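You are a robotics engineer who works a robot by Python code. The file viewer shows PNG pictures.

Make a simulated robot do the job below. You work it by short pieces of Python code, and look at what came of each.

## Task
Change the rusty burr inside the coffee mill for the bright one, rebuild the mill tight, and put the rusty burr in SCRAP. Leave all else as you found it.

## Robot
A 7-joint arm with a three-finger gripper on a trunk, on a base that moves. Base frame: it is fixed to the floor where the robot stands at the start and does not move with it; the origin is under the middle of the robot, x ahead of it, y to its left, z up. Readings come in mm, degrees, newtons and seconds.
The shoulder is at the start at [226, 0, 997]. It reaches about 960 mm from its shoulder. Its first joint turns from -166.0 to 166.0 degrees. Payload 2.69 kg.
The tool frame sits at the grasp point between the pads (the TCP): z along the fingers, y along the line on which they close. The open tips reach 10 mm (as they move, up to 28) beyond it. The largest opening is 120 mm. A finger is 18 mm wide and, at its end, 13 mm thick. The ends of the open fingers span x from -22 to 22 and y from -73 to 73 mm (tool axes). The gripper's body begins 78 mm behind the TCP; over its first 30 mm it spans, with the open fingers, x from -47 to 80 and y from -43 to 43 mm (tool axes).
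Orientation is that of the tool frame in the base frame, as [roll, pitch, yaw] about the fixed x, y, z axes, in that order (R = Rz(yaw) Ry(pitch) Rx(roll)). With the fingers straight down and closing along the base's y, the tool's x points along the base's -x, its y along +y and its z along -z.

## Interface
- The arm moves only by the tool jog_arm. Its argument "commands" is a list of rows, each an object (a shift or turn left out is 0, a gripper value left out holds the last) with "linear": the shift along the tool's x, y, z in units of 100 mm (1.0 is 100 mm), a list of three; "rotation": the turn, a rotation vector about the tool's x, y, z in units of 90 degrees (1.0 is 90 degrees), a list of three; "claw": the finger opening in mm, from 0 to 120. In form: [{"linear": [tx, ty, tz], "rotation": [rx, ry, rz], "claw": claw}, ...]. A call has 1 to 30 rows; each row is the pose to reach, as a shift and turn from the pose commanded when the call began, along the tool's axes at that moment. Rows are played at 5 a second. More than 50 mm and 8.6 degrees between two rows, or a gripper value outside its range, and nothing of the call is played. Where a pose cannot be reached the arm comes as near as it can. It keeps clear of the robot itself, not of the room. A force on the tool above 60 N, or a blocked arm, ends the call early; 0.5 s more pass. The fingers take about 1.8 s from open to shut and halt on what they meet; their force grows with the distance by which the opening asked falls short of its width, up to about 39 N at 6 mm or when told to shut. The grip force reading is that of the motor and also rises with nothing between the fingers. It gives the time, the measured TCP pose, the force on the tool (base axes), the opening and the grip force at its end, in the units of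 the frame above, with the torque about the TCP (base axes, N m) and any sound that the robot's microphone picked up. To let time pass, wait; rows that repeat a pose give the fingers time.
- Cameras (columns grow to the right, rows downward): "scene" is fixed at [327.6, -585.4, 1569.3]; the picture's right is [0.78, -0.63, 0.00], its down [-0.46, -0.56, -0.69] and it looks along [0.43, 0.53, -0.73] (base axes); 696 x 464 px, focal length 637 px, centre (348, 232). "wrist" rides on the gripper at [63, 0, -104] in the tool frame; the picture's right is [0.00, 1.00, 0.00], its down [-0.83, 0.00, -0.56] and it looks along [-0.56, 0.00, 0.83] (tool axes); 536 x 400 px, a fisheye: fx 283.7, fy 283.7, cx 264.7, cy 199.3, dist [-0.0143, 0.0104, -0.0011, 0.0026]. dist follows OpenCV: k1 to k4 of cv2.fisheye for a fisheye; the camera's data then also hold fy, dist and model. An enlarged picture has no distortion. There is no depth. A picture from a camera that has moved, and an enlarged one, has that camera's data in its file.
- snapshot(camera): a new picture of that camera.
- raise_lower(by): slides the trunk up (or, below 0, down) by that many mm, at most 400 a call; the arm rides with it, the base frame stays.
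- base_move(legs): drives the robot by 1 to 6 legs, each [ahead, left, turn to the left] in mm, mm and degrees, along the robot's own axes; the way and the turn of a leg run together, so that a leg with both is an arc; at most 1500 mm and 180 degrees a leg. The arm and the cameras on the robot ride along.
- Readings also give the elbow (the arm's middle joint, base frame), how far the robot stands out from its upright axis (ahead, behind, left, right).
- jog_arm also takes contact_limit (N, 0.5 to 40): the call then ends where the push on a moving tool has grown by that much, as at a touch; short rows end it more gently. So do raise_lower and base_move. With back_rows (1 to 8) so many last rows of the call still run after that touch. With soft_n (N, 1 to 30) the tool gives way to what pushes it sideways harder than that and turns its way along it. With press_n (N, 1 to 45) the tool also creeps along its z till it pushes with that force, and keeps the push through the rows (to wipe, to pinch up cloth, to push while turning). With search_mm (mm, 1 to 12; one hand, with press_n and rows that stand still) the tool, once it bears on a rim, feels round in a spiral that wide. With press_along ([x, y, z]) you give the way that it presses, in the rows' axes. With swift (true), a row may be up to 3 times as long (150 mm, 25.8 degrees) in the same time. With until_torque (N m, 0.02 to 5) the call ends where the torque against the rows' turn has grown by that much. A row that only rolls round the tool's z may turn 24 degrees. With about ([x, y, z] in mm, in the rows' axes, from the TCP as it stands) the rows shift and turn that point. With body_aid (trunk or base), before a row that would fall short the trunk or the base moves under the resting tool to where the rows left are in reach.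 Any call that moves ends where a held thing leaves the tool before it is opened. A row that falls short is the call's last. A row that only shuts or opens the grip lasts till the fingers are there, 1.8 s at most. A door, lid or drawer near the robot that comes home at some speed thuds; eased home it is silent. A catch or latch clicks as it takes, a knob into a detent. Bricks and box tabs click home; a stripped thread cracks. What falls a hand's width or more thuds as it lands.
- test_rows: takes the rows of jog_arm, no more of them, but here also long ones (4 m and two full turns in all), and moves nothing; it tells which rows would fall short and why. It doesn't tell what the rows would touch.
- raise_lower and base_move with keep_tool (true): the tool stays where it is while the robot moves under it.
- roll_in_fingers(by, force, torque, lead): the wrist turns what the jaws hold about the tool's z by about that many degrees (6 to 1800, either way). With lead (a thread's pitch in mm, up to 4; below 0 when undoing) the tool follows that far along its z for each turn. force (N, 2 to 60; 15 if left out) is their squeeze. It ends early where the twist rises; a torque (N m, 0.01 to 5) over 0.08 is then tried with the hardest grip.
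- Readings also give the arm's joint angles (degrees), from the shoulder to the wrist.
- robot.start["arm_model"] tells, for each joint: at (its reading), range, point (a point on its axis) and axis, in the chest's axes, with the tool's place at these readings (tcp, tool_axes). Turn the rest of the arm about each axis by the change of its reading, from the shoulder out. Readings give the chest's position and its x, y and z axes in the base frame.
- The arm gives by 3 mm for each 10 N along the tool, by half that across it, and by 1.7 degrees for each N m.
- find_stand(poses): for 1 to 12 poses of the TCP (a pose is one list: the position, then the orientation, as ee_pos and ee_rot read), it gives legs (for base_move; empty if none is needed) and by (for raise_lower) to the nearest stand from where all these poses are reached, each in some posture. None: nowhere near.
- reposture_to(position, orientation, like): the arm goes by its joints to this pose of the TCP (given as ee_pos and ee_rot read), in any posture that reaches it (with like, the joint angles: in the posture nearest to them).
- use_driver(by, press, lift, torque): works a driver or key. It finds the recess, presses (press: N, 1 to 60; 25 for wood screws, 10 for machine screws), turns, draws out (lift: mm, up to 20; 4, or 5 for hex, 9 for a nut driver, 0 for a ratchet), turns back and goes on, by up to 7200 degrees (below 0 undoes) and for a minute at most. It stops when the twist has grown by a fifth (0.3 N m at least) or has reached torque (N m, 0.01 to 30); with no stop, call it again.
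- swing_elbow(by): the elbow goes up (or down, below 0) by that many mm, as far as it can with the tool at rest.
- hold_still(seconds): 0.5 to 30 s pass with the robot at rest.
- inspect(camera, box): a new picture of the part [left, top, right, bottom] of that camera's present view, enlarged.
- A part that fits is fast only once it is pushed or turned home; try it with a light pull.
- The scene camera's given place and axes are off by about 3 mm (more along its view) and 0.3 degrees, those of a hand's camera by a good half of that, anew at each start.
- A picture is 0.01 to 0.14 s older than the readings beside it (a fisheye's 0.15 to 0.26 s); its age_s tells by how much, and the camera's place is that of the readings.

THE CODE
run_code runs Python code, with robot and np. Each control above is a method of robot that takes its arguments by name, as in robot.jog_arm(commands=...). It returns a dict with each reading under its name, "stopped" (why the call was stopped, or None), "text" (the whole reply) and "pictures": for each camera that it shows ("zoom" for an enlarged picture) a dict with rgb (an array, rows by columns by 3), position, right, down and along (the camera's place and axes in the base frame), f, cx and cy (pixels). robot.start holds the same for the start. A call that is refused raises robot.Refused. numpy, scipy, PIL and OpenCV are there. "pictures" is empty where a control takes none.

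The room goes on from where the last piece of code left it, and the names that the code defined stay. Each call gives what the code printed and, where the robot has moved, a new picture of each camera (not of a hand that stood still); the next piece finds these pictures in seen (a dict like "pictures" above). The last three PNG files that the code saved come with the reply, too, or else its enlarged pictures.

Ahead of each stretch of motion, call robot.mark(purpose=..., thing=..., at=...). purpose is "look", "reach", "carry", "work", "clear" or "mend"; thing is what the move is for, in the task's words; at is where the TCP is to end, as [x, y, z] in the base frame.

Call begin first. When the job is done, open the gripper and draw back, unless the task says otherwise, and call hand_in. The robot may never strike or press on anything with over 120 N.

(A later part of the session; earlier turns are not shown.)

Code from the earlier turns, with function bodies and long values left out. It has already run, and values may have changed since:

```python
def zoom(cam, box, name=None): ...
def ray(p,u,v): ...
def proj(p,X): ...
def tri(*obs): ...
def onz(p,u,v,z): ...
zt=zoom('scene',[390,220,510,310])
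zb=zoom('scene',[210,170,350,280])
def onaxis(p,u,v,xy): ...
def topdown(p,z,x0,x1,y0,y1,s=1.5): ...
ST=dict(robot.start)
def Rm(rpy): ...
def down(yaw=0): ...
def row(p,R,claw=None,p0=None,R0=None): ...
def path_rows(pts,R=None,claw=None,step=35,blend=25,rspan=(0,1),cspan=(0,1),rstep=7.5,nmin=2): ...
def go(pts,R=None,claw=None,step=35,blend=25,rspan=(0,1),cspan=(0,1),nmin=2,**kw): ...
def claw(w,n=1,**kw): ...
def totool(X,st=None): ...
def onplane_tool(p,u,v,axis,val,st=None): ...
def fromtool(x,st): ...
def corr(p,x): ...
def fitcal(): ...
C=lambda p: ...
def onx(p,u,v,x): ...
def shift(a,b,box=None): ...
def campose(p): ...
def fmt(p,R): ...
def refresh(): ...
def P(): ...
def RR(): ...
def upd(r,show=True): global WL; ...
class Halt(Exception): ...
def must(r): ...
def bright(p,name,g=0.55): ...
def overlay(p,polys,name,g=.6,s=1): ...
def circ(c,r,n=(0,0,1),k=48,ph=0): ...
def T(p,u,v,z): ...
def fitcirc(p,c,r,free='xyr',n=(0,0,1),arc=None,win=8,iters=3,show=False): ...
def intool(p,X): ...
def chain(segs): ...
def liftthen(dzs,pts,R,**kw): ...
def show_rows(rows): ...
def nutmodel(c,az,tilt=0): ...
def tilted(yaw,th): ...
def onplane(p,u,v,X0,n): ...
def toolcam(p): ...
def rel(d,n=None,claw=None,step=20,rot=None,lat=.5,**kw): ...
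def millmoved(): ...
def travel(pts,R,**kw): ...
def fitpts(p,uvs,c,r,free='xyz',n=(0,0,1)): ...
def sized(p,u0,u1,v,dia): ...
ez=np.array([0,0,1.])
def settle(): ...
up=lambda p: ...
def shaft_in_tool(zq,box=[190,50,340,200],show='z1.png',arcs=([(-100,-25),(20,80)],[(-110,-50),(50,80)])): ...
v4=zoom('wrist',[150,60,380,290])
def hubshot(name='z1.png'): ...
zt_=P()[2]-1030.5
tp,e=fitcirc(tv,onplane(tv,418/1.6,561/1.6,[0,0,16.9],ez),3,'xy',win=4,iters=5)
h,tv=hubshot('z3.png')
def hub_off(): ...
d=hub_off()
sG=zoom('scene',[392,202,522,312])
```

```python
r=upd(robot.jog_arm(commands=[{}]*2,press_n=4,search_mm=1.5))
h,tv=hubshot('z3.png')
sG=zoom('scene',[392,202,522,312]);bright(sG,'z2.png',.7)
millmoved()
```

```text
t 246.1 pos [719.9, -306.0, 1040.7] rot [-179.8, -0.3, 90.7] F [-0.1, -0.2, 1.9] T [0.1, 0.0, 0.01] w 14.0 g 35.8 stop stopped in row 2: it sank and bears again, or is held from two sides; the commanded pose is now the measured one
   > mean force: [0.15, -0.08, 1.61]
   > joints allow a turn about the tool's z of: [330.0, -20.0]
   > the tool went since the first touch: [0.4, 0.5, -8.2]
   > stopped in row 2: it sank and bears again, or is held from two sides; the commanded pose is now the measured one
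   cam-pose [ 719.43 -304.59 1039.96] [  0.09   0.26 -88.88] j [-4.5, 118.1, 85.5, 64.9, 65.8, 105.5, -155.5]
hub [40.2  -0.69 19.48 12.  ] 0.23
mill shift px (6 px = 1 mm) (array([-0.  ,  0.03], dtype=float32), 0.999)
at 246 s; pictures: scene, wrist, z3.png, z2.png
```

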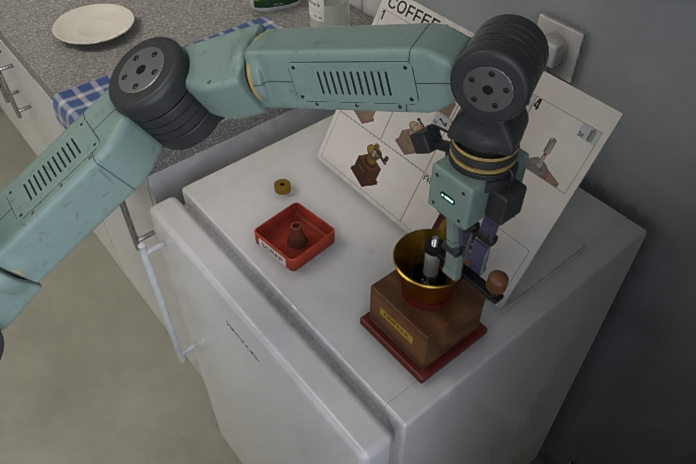

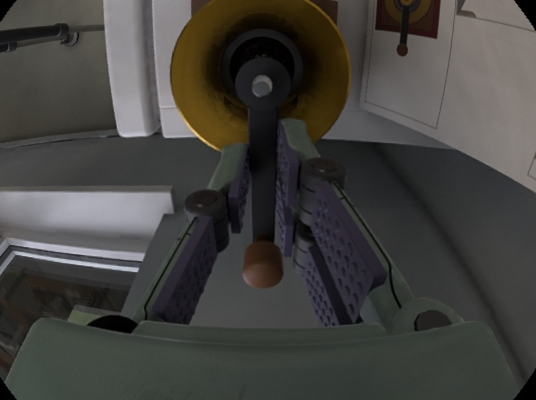

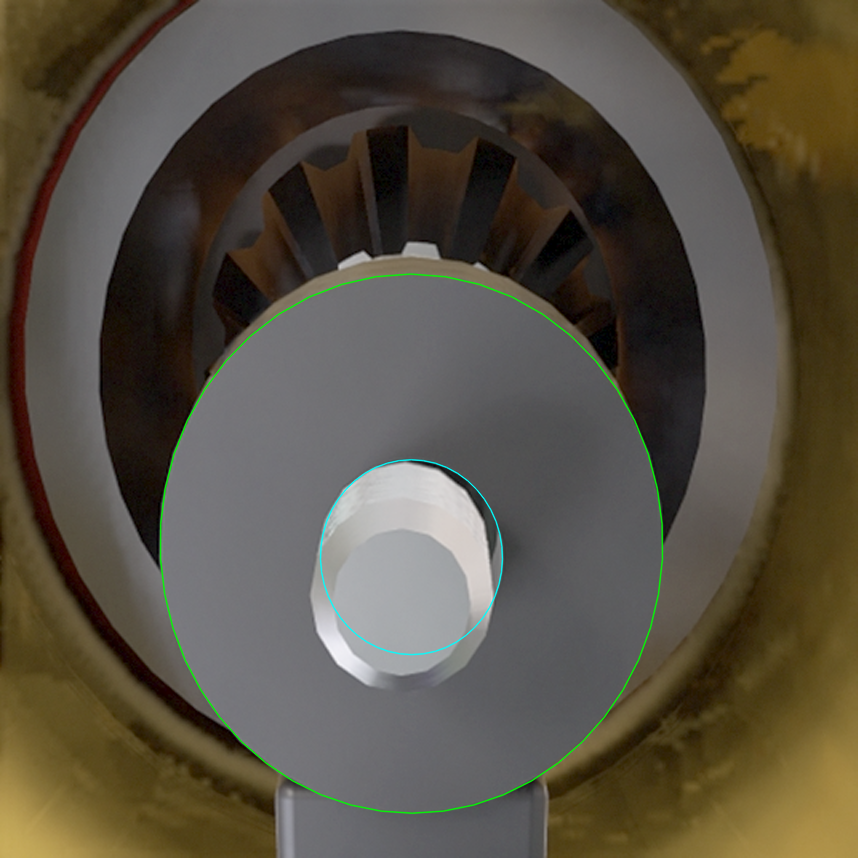

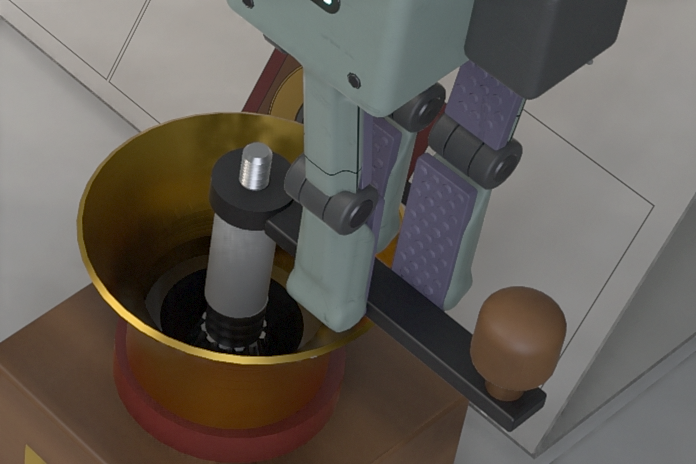

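```python
robot.mark(purpose='reach',thing='nut of the coffee mill',at=[730,79,880])
r=must(upd(robot.jog_arm(commands=[{'claw':19},{'claw':28}])))
p=P().copy()
travel([p+[0,0,58],(730,79,1085),(730,79,905)],down(262),claw=42,step=40,blend=[20,130],rspan=(.2,.8),cspan=(.1,1))
settle()
v1=zoom('wrist',[215,90,315,190]);tv=toolcam(v1)
c0=intool(v1,(730,79,866.3));print(c0)
f,e=fitcirc(tv,c0,4.25,'xy',win=22,iters=5);print(f,e)
overlay(tv,[circ(f[:3],4.25),circ(f[:3],14,k=12,ph=15)],'z1.png',s=1.5)
now=zoom('scene',[390,220,510,310]);bright(now,'z2.png',.7);bright(zt,'z3.png',.7)
```

```text
t 247.1 pos [720.0, -306.1, 1040.6] rot [-180.0, -0.4, 90.8] F [0.3, -0.4, 0.5] T [0.01, 0.02, -0.01] w 28.4 g 0.1 stop None
   > mean force: [0.25, -0.03, 0.29]
   > joints allow a turn about the tool's z of: [330.0, -20.0]
   cam-pose [ 719.43 -304.7  1039.75] [  0.17   0.34 -88.88] j [-4.5, 118.1, 85.6, 64.8, 65.8, 105.5, -155.5]
[(720, -305, 1048), (720, -305, 1071), (720, -287, 1097), (721, -248, 1096), (722, -209, 1095), (723, -169, 1093), (724, -130, 1092), (725, -91, 1091), (726, -52, 1089), (727, -13, 1085), (728, 23, 1071), (729, 53, 1046), (730, 71, 1012), (730, 78, 973), (730, 79, 936), (730, 79, 913), (730, 79, 905)]
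t 250.8 pos [732.7, 75.3, 904.4] rot [179.9, 0.1, 81.4] F [0.3, -0.7, 0.0] T [0.01, 0.0, 0.01] w 42.2 g 0.1 stop None
   > joints allow a turn about the tool's z of: [290.0, -50.0]
   cam-pose [731.75  77.99 904.07] [ 6.000e-02 -1.000e-02 -9.825e+01] j [-58.2, 101.5, 79.1, 96.6, 77.3, 99.2, -122.0]
   settled [731.81  78.18 904.37] [ 7.000e-02 -4.000e-02 -9.823e+01] [732.7, 75.5, 904.7] meanF [-0.18, -0.12, 0.01] T [0.0, -0.03, 0.0]
[ 0.53 -1.96 38.07]
[ 1.96 -3.82 38.07  4.25] 0.33
at 251 s; pictures: scene, wrist, z1.png, z2.png, z3.png
```

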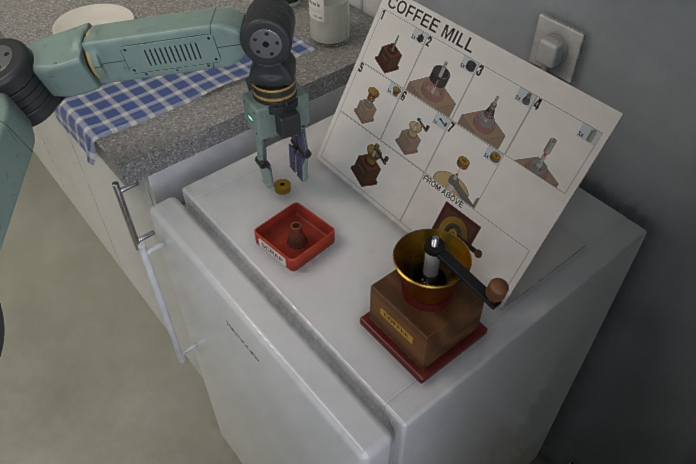

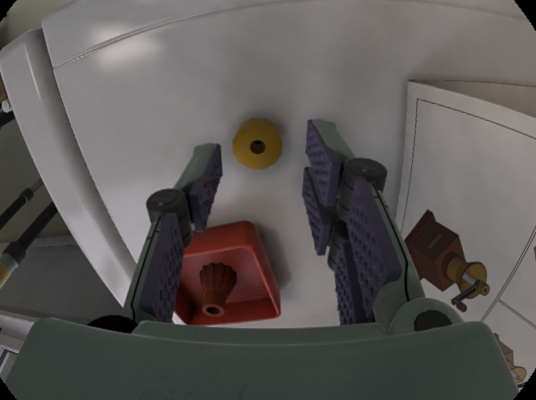

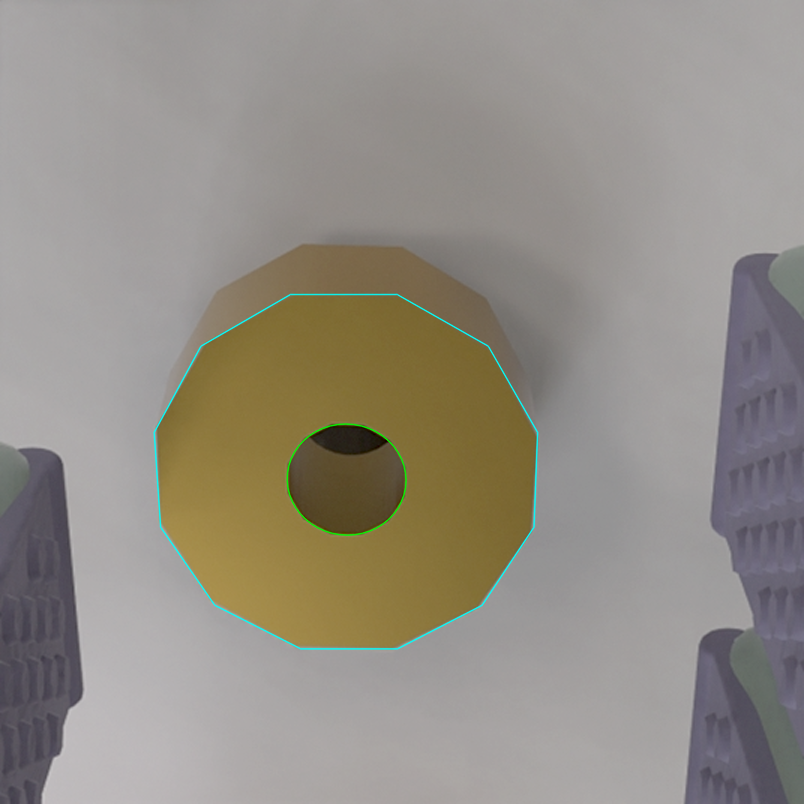

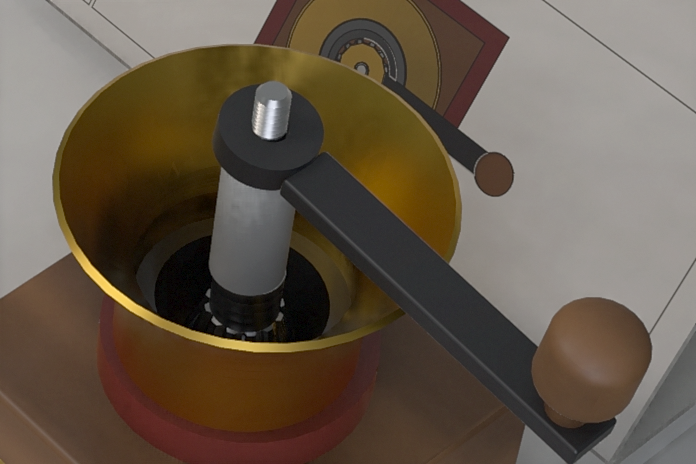

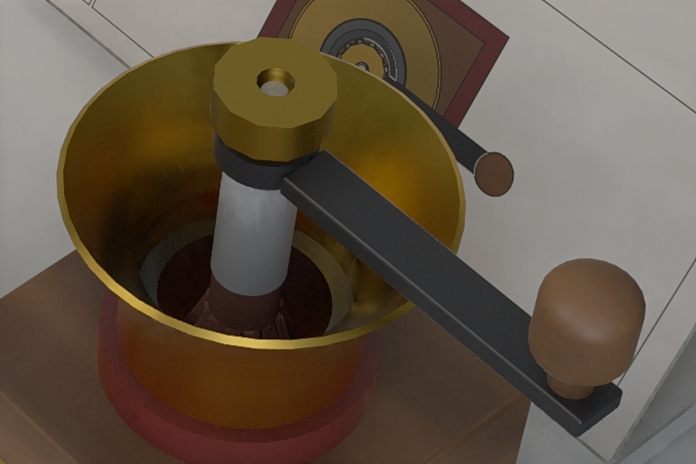

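```python
r=must(rel(f[:3]-[-0.8,-0.6,14.3],claw=36,step=10,lat=.4,contact_limit=4))
r=must(claw(21.5))
v2=zoom('wrist',[200,90,330,220]);tv=toolcam(v2)
NT,e=fitcirc(tv,(-.8,-.6,14.3),4.25,'xy',win=14,iters=5);print('nut in hand',NT,e)
assert np.abs(NT[:2]-[-.8,-.6]).max()<1.5 and 26<ST['width']<28
robot.mark(purpose='carry',thing='nut of the coffee mill',at=[718,-264.8,1056])
p=P().copy()
travel([p+[0,0,212],(718,-264.8,1096),(718,-264.8,1072)],down(262),step=30,blend=[120,20])
settle()
v3=zoom('wrist',[200,70,330,220]);tv=toolcam(v3)
NT,e=fitcirc(tv,NT[:3],4.25,'xy',win=6,iters=5);print('nut in hand',NT,e)
zc=P()[2]
rg,e=fitcirc(tv,(0,-.5,zc-958),26,'xy',win=10,iters=5,arc=[(-90,-30),(30,70)]);print('ring',rg,e)
hb,e=fitcirc(tv,(rg[0],rg[1]+.7,zc-971),9,'xy',win=6,iters=5,arc=[(-80,80)]);print('sleeve bottom',hb,e)
overlay(tv,[circ(NT[:3],4.25),circ(NT[:3],14,k=12,ph=15),circ(rg[:3],26),circ(hb[:3],9),circ(hb[:3]-[0,0,48.5],12)],'z1.png',s=1.6)
sG=zoom('scene',[402,202,472,272]);bright(sG,'z2.png',.7)
```

```text
t 252.7 pos [729.9, 80.4, 880.5] rot [179.9, 0.1, 81.4] F [0.3, -0.5, 0.6] T [0.01, -0.07, -0.01] w 36.6 g 0.0 stop None
   > joints allow a turn about the tool's z of: [290.0, -60.0]
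   cam-pose [730.49  82.33 879.69] [ 8.000e-02 -8.000e-02 -9.821e+01] j [-59.3, 99.8, 80.9, 98.4, 78.9, 97.3, -122.1]
t 253.9 pos [729.9, 80.4, 880.6] rot [179.9, 0.1, 81.4] F [-0.7, 0.1, 0.7] T [-0.01, -0.02, -0.01] w 27.2 g 29.9 stop None
   > mean force: [0.14, -0.02, 0.3]
   > joints allow a turn about the tool's z of: [290.0, -60.0]
   cam-pose [730.42  82.34 879.78] [ 1.00e-01 -8.00e-02 -9.82e+01] j [-59.3, 99.8, 80.9, 98.4, 78.9, 97.3, -122.1]
nut in hand [-1.37 -0.62 14.3   4.25] 0.27
[(730, 82, 886), (730, 82, 903), (730, 82, 930), (730, 82, 959), (730, 81, 988), (730, 77, 1016), (730, 67, 1043), (729, 49, 1065), (728, 25, 1081), (727, -2, 1090), (726, -30, 1093), (725, -59, 1094), (724, -88, 1094), (723, -116, 1094), (722, -145, 1095), (721, -174, 1095), (720, -202, 1095), (719, -231, 1096), (718, -258, 1093), (718, -265, 1078), (718, -265, 1072)]
t 258.4 pos [716.6, -264.0, 1072.0] rot [-179.8, -0.2, 81.5] F [0.7, -0.6, -1.4] T [0.0, 0.0, 0.03] w 27.2 g 29.8 stop None
   > joints allow a turn about the tool's z of: [320.0, -30.0]
   cam-pose [ 716.97 -263.76 1071.22] [  0.12   0.31 -98.17] j [-10.3, 120.5, 82.4, 66.8, 63.7, 108.0, -144.3]
   settled [ 716.87 -263.49 1071.44] [ 8.00e-02  3.20e-01 -9.82e+01] [716.5, -263.8, 1072.3] meanF [-0.05, 0.06, -0.58] T [0.01, 0.02, -0.02]
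nut in hand [-1.32 -0.63 14.3   4.25] 0.26
ring [-2.7100e+00  5.0000e-02  1.1366e+02  2.6000e+01] 1.15
sleeve bottom [ -0.79   0.83 100.66   9.  ] 0.29
at 259 s; pictures: scene, wrist, z1.png, z2.png
```

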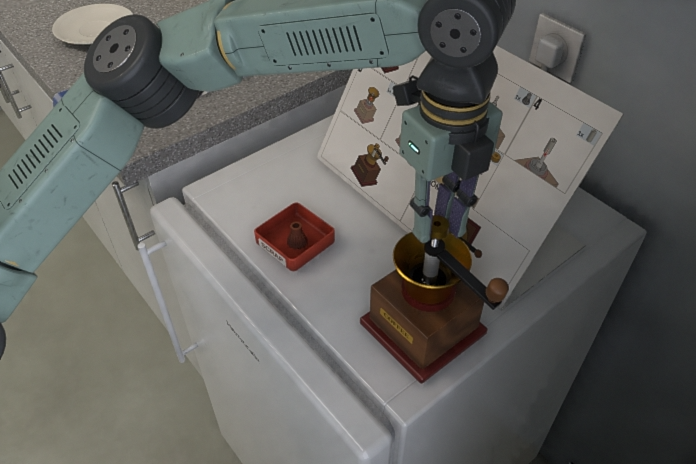

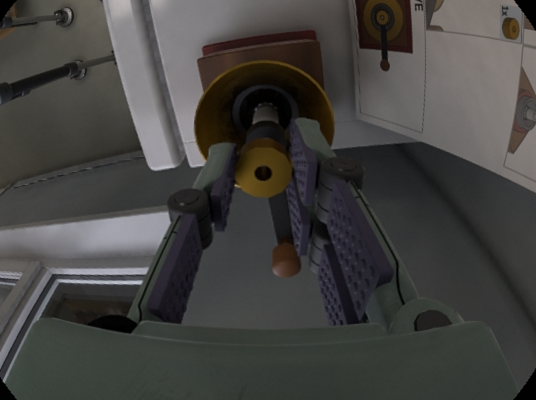

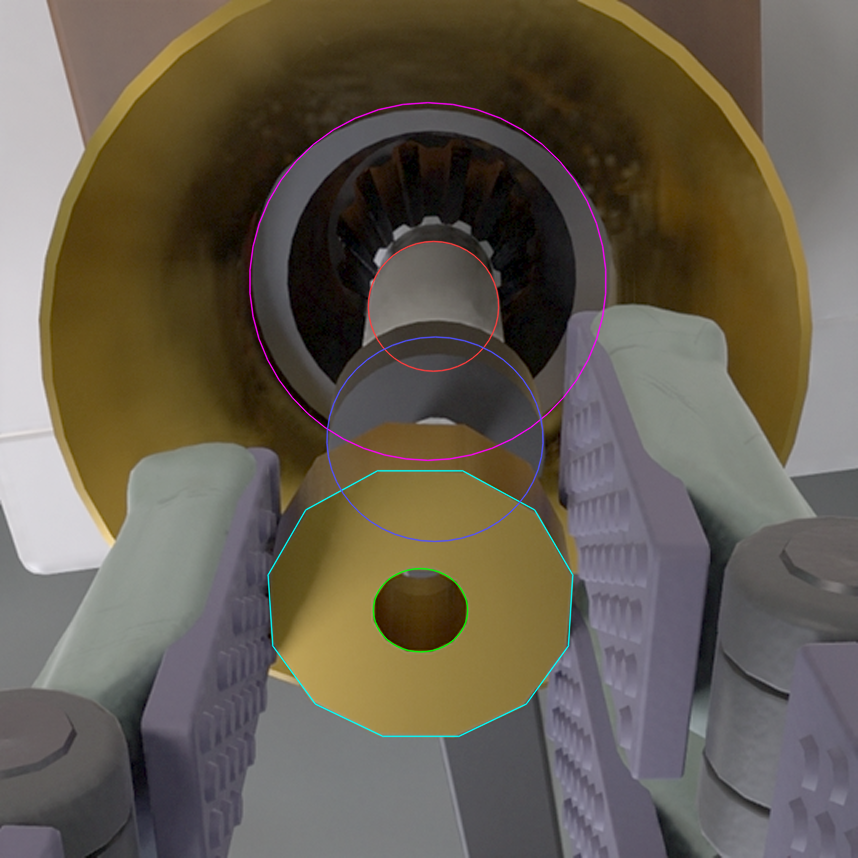

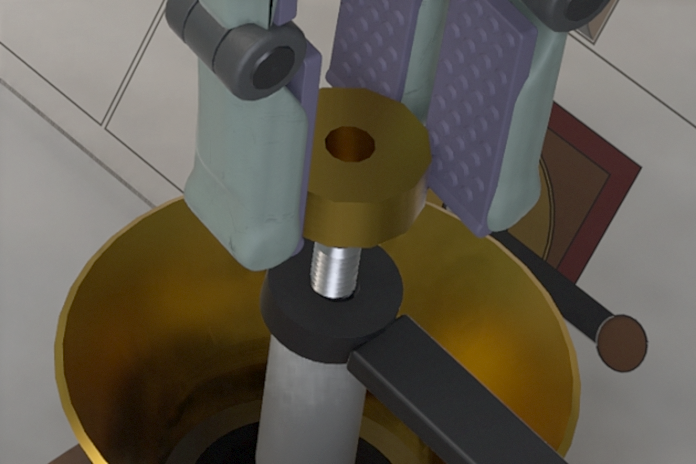

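```python
rg,e=fitcirc(tv,(-1.5,.4,zc-958),21,'xy',win=6,iters=5,arc=[(-130,90)]);print('ring',rg,e,'tip by ring',rg[:3]+[.2,.6,0]+72.5*up(v3))
print(fitcirc(tv,rg[:3],21,'xyz',win=6,iters=5,arc=[(-130,90)]))
a=onz(C(sG),350,144,zc-14.3);b_=onz(C(now),273,93,1030.5);ds=RR().inv().apply([*(b_-a)[:2],0]);print(a,b_,'scene offset',ds)
dw=(rg[:3]+[.2,.6,0]+72.5*up(v3)-NT[:3])[:2];print('wrist offset',dw)
d=.6*dw+.4*ds[:2];assert np.linalg.norm(dw-ds[:2])<1.3
r=rel([d[0],d[1],21],step=2.8,lat=.25,contact_limit=4)
v4=zoom('wrist',[200,90,330,220]);bright(v4,'z1.png',.7)
sG=zoom('scene',[405,215,465,275]);bright(sG,'z2.png',.7)
```

```text
ring [ -1.36   0.65 113.66  21.  ] 0.17 tip by ring [-0.86147097  1.03419145 41.16093582]
(array([ -1.42,   0.63, 113.94,  21.  ]), 0.02)
[ 715.4 -267.7 1057.4] [ 718.2 -265.7 1030.5] scene offset [2.37901511e+00 2.48601717e+00 2.39591119e-03]
wrist offset [0.45852903 1.66419145]
Traceback (most recent call last):
  File "code76", line 5, in <module>
    d=.6*dw+.4*ds[:2];assert np.linalg.norm(dw-ds[:2])<1.3
                             ^^^^^^^^^^^^^^^^^^^^^^^^^^^^^
AssertionError
at 259 s; pictures: none, as the robot has not moved
```

```python
r=rel([1.0,1.6,21],step=2.8,lat=.25,contact_limit=4)
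v4=zoom('wrist',[200,70,330,220]);tv=toolcam(v4)
NT2,e=fitcirc(tv,NT[:3],4.25,'xy',win=6,iters=5);print('nut in hand',NT2,e)
rg,e=fitcirc(tv,(-1.5,-1,P()[2]-958),21,'xy',win=8,iters=5,arc=[(-110,70)]);rg,e=fitcirc(tv,rg[:3],21,'xyz',win=4,iters=5,arc=[(-110,70)]);print('ring',rg,e,'tip',rg[:3]+[.2,.6,0]+73*up(v4))
overlay(tv,[circ(NT2[:3],4.25),circ(rg[:3],21)],'z1.png',s=1.4)
sG=zoom('scene',[405,215,465,275]);bright(sG,'z2.png',.7)
```

```text
t 261.3 pos [718.6, -263.5, 1055.9] rot [-179.8, -0.2, 81.5] F [0.1, 1.6, 0.2] T [0.05, 0.0, 0.0] w 27.2 g 30.0 stop stopped in row 9: the force on the tool changed by as much as was asked; the commanded pose now lies on the row's line, as far along as the tool got
   > joints allow a turn about the tool's z of: [320.0, -30.0]
   > stopped in row 9: the force on the tool changed by as much as was asked; the commanded pose now lies on the row's line, as far along as the tool got
   cam-pose [ 719.58 -263.69 1055.44] [ 8.00e-02  3.20e-01 -9.82e+01] j [-11.3, 119.4, 82.9, 69.1, 64.0, 106.4, -145.0]
nut in hand [-1.23 -0.73 14.3   4.25] 0.25
ring [-2.44 -0.88 97.6  21.  ] 0.16 tip [-1.93896748 -0.4942865  24.60093521]
at 261 s; pictures: scene, wrist, z1.png, z2.png
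```

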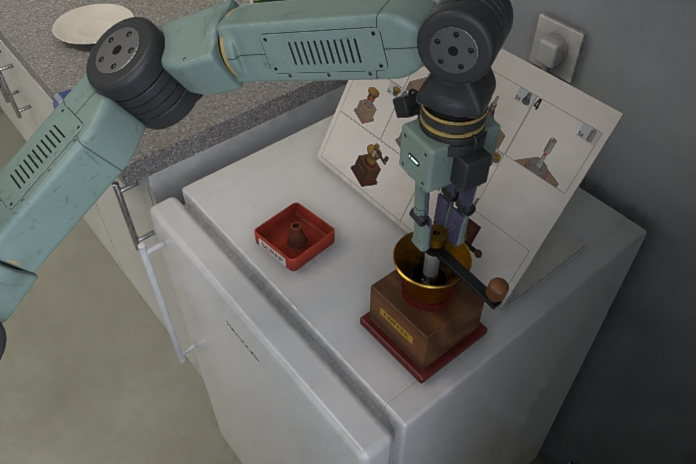

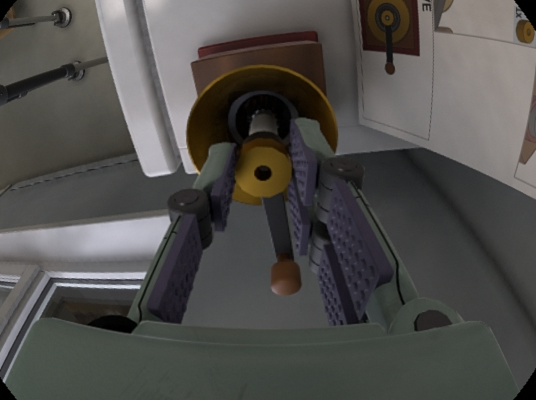

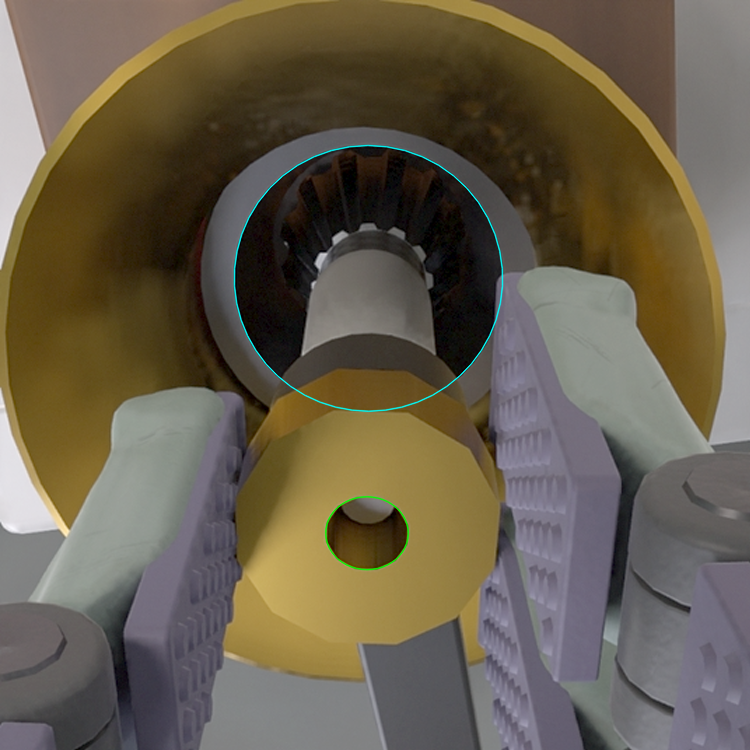

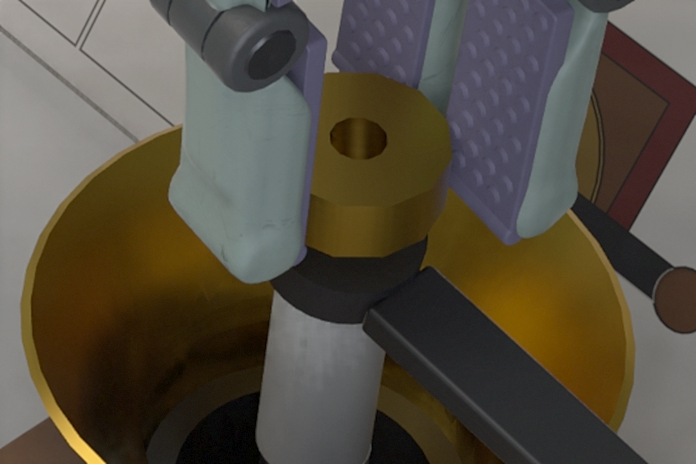

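```python
robot.mark(purpose='work',thing='nut of the coffee mill',at=[718.4,-264.8,1050])
r=upd(robot.jog_arm(commands=[{'rotation':[0,0,a/90]} for a in (6,20,40,60,80,100,120,140,160,174,180)],press_n=3,until_torque=0.25,about=[-0.5,0,0]))
n4=zoom('scene',[405,215,465,275]);bright(n4,'z1.png',.7)
must(r)
r=upd(robot.roll_in_fingers(by=720,force=15,lead=1.25))
n5=zoom('scene',[405,215,465,275]);bright(n5,'z2.png',.7)
v5=zoom('wrist',[200,90,330,220]);bright(v5,'z3.png',.8)
millmoved()
```

```text
t 264.0 pos [718.1, -267.6, 1054.0] rot [-179.9, 0.1, -98.6] F [-1.2, -2.5, 1.9] T [-0.13, -0.19, 0.01] w 27.2 g 29.7 stop None
   > joints allow a turn about the tool's z of: [140.0, -210.0]
   cam-pose [ 717.32 -265.64 1055.92] [ 0.1  -0.2  81.54] j [-8.5, 109.8, 69.6, 69.2, 77.3, 115.3, 31.4]
t 293.6 pos [719.4, -266.7, 1051.8] rot [-179.9, 0.5, -99.0] F [0.1, 0.0, 0.2] T [-0.02, -0.03, -0.02] w 41.1 g 0.1 stop None
   > mean force: [0.29, 0.49, -0.36]
   > fingers rolled: 720.0
   > strokes: 6
   cam-pose [ 717.99 -264.34 1051.45] [ 0.25 -0.62 81.25] j [-10.6, 115.6, 78.0, 69.8, 69.3, 109.3, 33.7]
mill shift px (6 px = 1 mm) (array([0.02, 0.02], dtype=float32), 1.0)
at 294 s; pictures: scene, wrist, z1.png, z2.png, z3.png
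```

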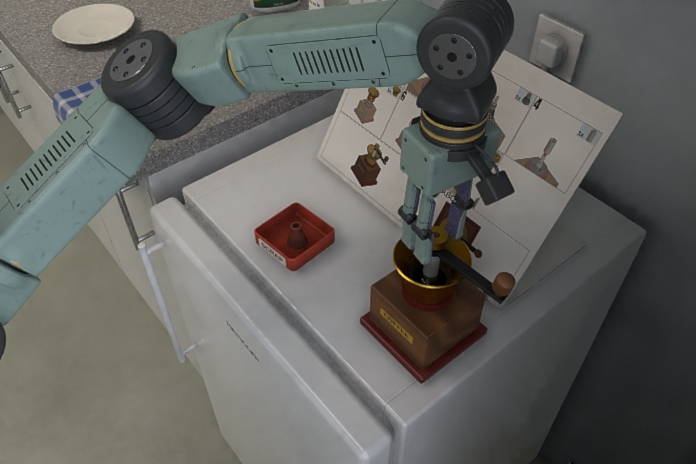

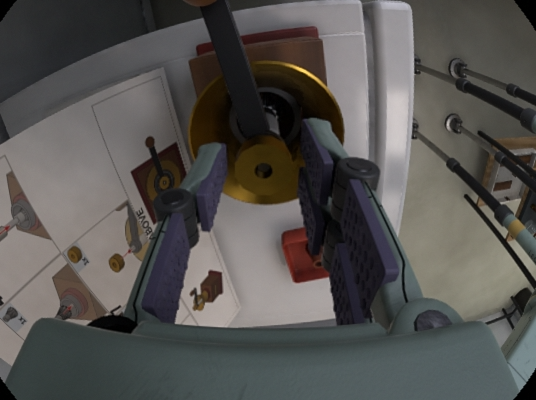

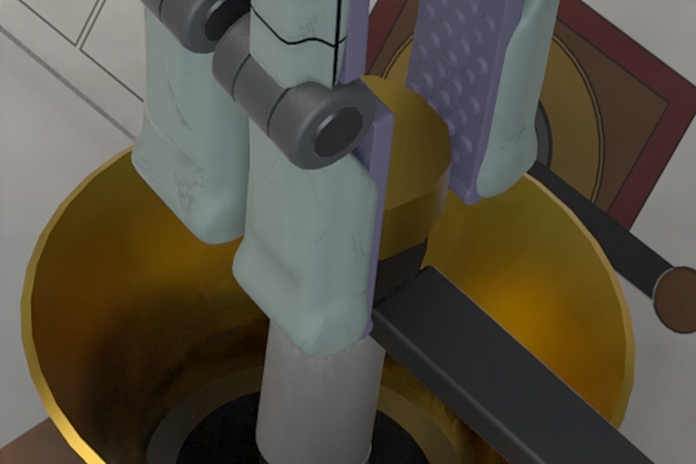

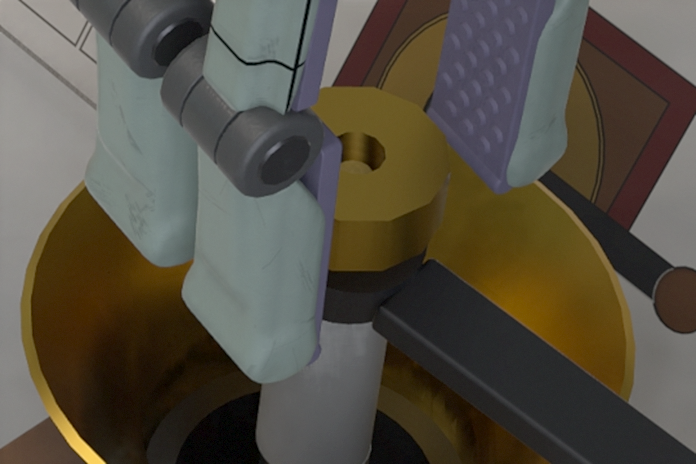

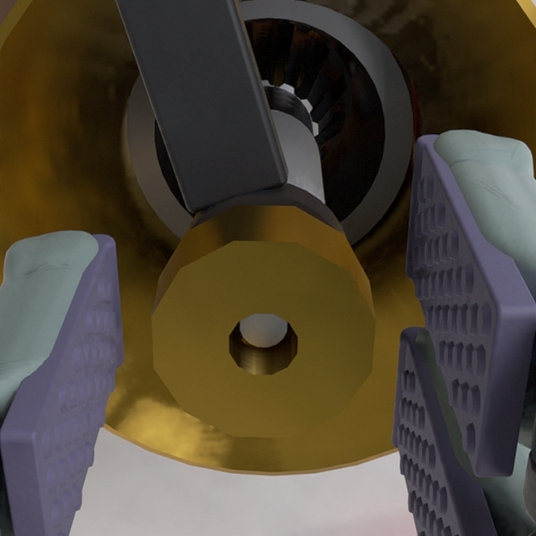

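```python
r=upd(robot.roll_in_fingers(by=900,force=15,torque=0.35,lead=1.25))
n6=zoom('scene',[405,215,465,275]);bright(n6,'z1.png',.7)
now=zoom('scene',[390,220,520,310]);bright(now,'z2.png',.7)
v6=zoom('wrist',[200,90,330,220]);bright(v6,'z3.png',.8)
millmoved()
```

```text
t 322.1 pos [717.6, -266.4, 1046.4] rot [-179.5, 0.7, -61.4] F [-0.7, 0.7, -0.7] T [0.0, -0.01, -0.02] w 40.6 g 0.1 stop the twist at the wrist rose to the torque asked for
   > mean force: [0.07, -0.08, 0.14]
   > fingers rolled: 559.0
   > strokes: 6
   > stopped: the twist at the wrist rose to the torque asked for
   cam-pose [ 718.52 -264.18 1048.12] [  0.63  -1.1  118.96] j [-10.9, 118.2, 82.2, 69.8, 65.8, 106.8, -3.0]
mill shift px (6 px = 1 mm) (array([ 0.02, -0.03], dtype=float32), 1.0)
at 322 s; pictures: scene, wrist, z1.png, z2.png, z3.png
```

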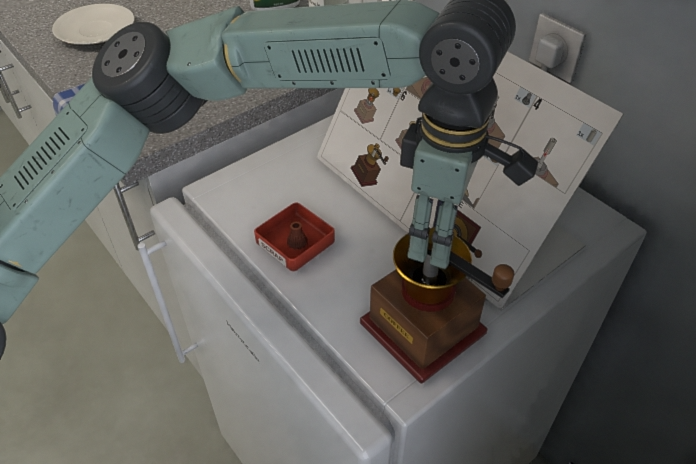

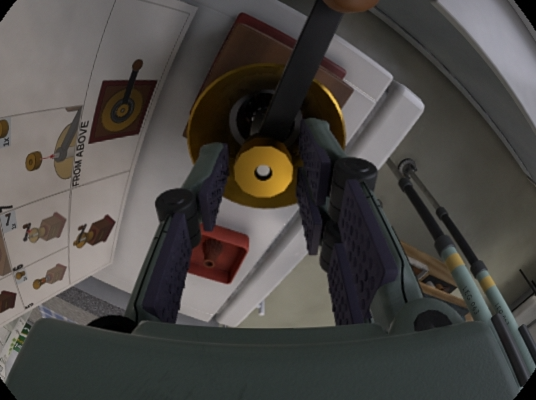

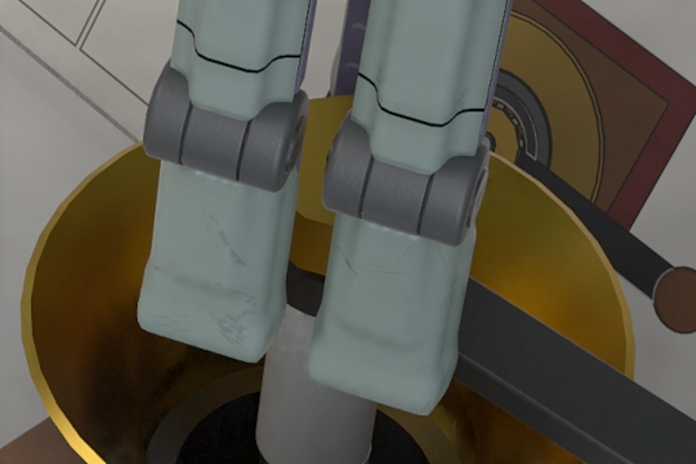

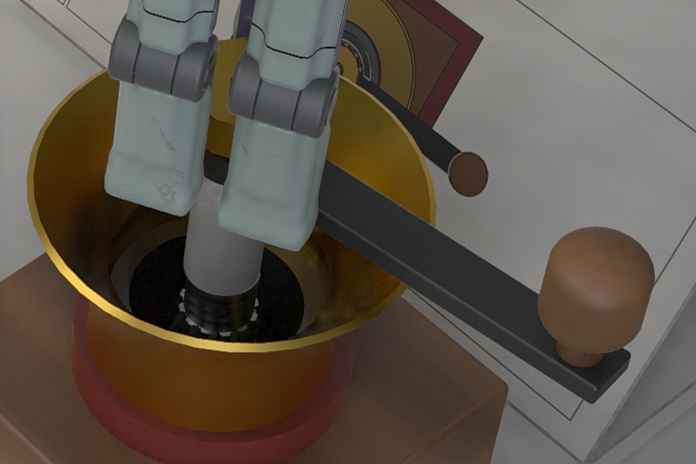

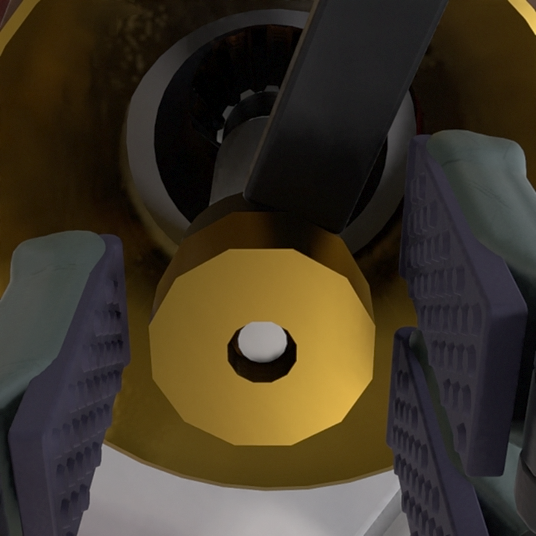

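```python
tv=toolcam(v6);c=sized(tv,149.5,375,352,27.05);print(c)
dr=(RR().inv()*down(119)).as_rotvec(degrees=True)*.8;dr[2]=0
r=must(upd(robot.jog_arm(commands=[{'linear':[(c[0]+.8)/100,(c[1]+.6)/100,-.01],'rotation':(dr/90).tolist(),'claw':33}],about=[0,0,20])))
r=must(claw(15))
r=upd(robot.jog_arm(commands=[{'rotation':[0,0,a/90]} for a in np.arange(1,19,1.)],until_torque=0.55))
millmoved()
v7=zoom('wrist',[200,90,330,220]);bright(v7,'z3.png',.8)
```

```text
[ 0.53 -0.51 11.24]
t 322.8 pos [720.7, -265.9, 1049.0] rot [-179.8, 0.3, -61.3] F [-0.1, -0.2, -0.2] T [0.0, -0.04, 0.01] w 32.3 g 0.0 stop None
   > joints allow a turn about the tool's z of: [170.0, -170.0]
   cam-pose [ 719.5  -266.45 1049.04] [-4.0000e-02 -3.6000e-01  1.1898e+02] j [-11.1, 118.1, 81.8, 69.9, 65.7, 106.4, -3.0]
t 323.8 pos [720.2, -266.1, 1048.9] rot [-179.8, 0.3, -61.3] F [-1.3, -0.4, 0.2] T [-0.01, 0.05, -0.03] w 27.1 g 38.6 stop None
   > mean force: [-1.31, -0.34, -0.24]
   > joints allow a turn about the tool's z of: [170.0, -170.0]
   cam-pose [ 718.99 -266.78 1048.96] [ 3.0000e-02 -2.9000e-01  1.1895e+02] j [-11.1, 118.1, 81.8, 69.9, 65.6, 106.4, -3.0]
t 330.0 pos [719.0, -265.5, 1049.4] rot [-180.0, 0.4, -78.4] F [-1.7, 1.7, 0.5] T [-0.01, 0.01, 0.37] w 26.8 g 38.4 stop None
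   > joints allow a turn about the tool's z of: [160.0, -190.0]
   cam-pose [ 718.26 -265.16 1048.62] [  0.32  -0.3  101.86] j [-10.9, 116.8, 80.1, 69.9, 67.3, 107.7, 13.5]
mill shift px (6 px = 1 mm) (array([ 0.04, -0.08], dtype=float32), 1.0)
at 330 s; pictures: scene, wrist, z3.png
```

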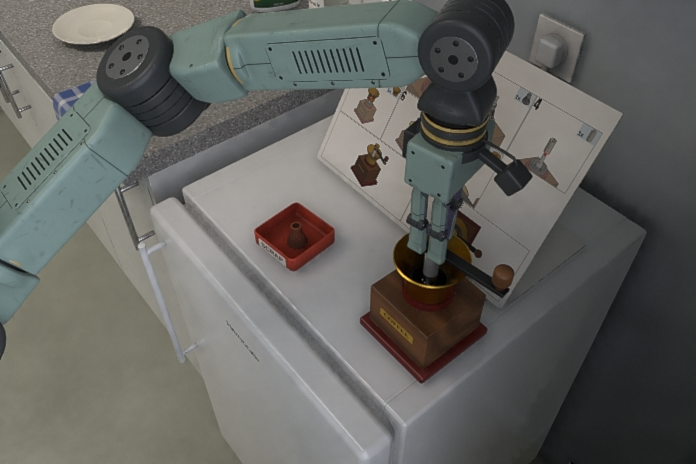

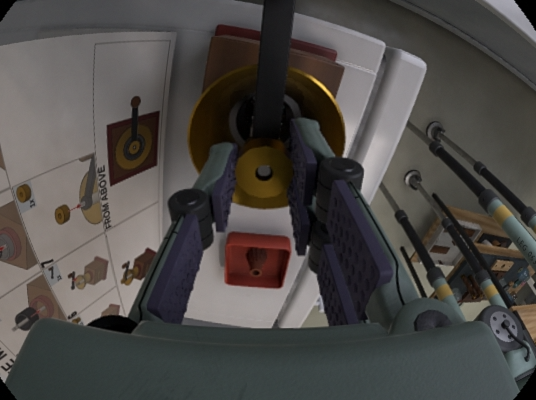

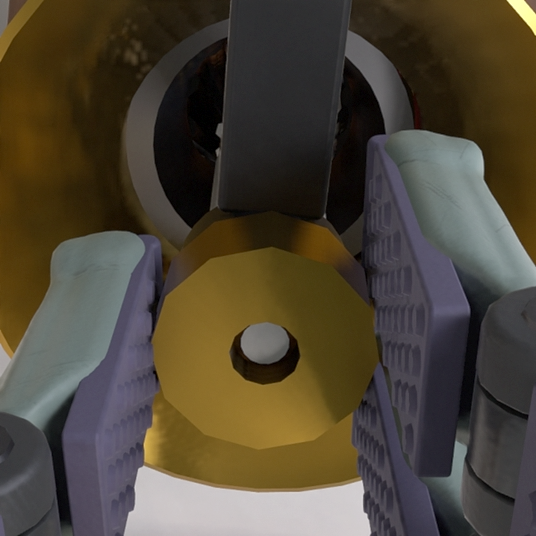

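```python
robot.mark(purpose='clear',thing='coffee mill',at=[640,-220,1105])
r=must(claw(50))
p=P().copy()
travel([p+[0,0,52],(640,-220,1105)],RR(),step=30,blend=22)
settle()
fin=zoom('scene',[390,220,510,310]);bright(fin,'z1.png',.7)
print('nut hole shift vs start px',shift(zt,fin,(250,62,300,102)))
f2=zoom('scene',[180,160,540,400]);bright(f2,'z2.png',.85)
tb_=zoom('scene',[210,170,350,280]);bright(tb_,'z3.png',.8);print('tray shift',shift(zb,tb_,(230,270,420,440)))
millmoved()
```

```text
t 330.7 pos [719.7, -266.9, 1049.2] rot [-180.0, 0.3, -79.3] F [-0.1, 0.3, 0.2] T [0.0, 0.0, -0.02] w 49.5 g 0.1 stop None
   > mean force: [-0.33, 0.52, -1.18]
   > joints allow a turn about the tool's z of: [160.0, -190.0]
   cam-pose [ 719.89 -266.   1049.44] [  0.35  -0.14 100.82] j [-10.8, 116.7, 80.0, 69.7, 67.4, 107.8, 14.6]
[(720, -266, 1054), (720, -266, 1069), (717, -265, 1092), (699, -254, 1102), (678, -242, 1103), (657, -230, 1104), (644, -222, 1105), (640, -220, 1105)]
t 332.7 pos [639.0, -220.8, 1102.9] rot [-179.6, 0.2, -79.4] F [0.0, -0.3, 0.2] T [0.02, 0.01, -0.01] w 49.5 g 0.1 stop None
   > joints allow a turn about the tool's z of: [160.0, -180.0]
   cam-pose [ 639.2  -221.49 1103.15] [ -0.11  -0.37 100.9 ] j [-23.0, 121.8, 69.4, 84.5, 58.5, 110.5, 6.2]
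   settled [ 639.86 -220.49 1103.27] [ 1.0000e-02 -4.2000e-01  1.0075e+02] [639.1, -220.8, 1102.7] meanF [-0.14, 0.06, 0.26] T [-0.02, -0.01, -0.04]
nut hole shift vs start px (array([0.1 , 0.14], dtype=float32), 0.982)
tray shift (array([-0.07, -0.19], dtype=float32), 0.985)
mill shift px (6 px = 1 mm) (array([ 0.05, -0.08], dtype=float32), 0.999)
at 333 s; pictures: scene, wrist, z1.png, z2.png, z3.png
```

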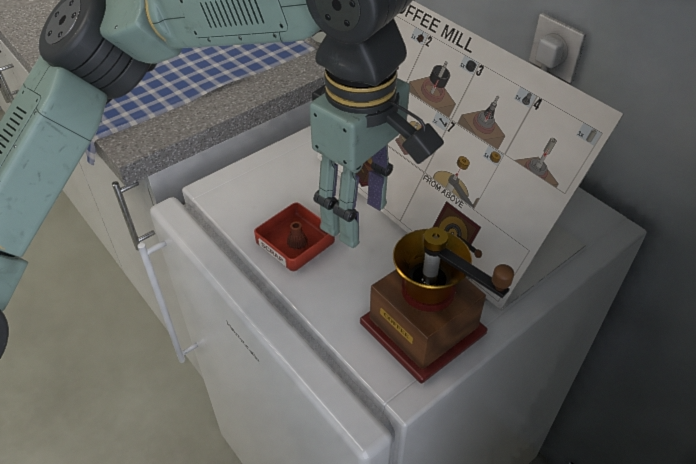

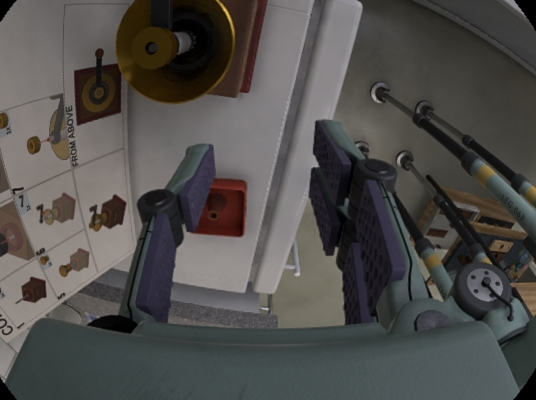

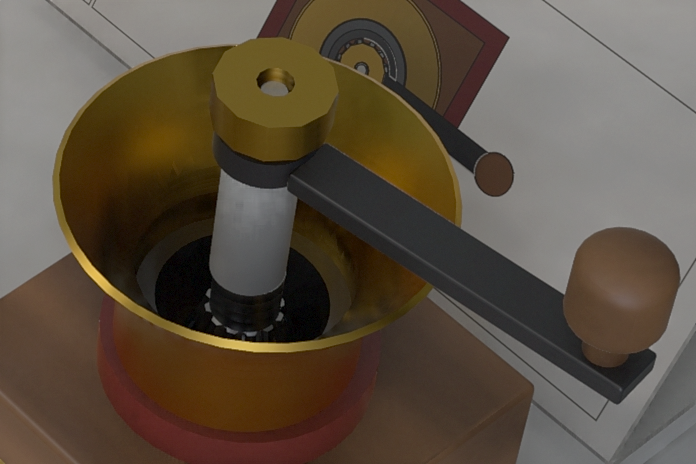

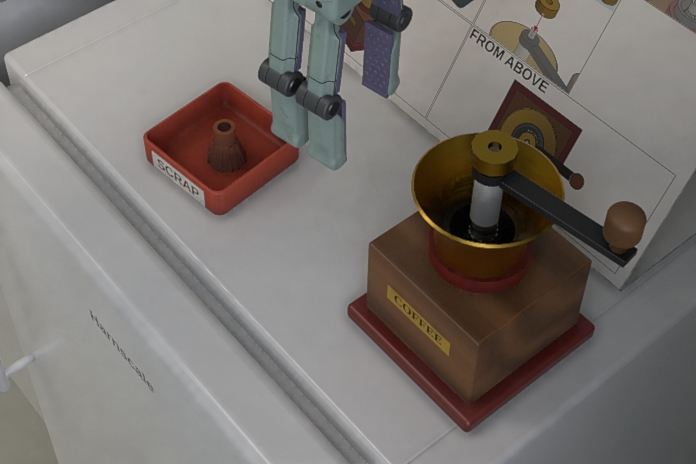

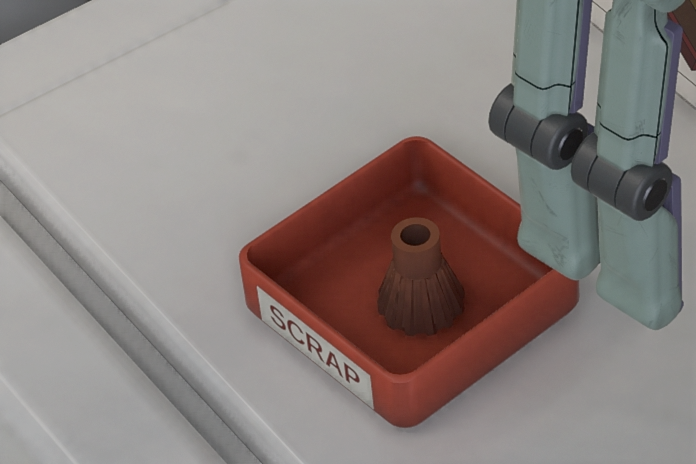

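Request:
hand_in()

```text
Handed in.
```

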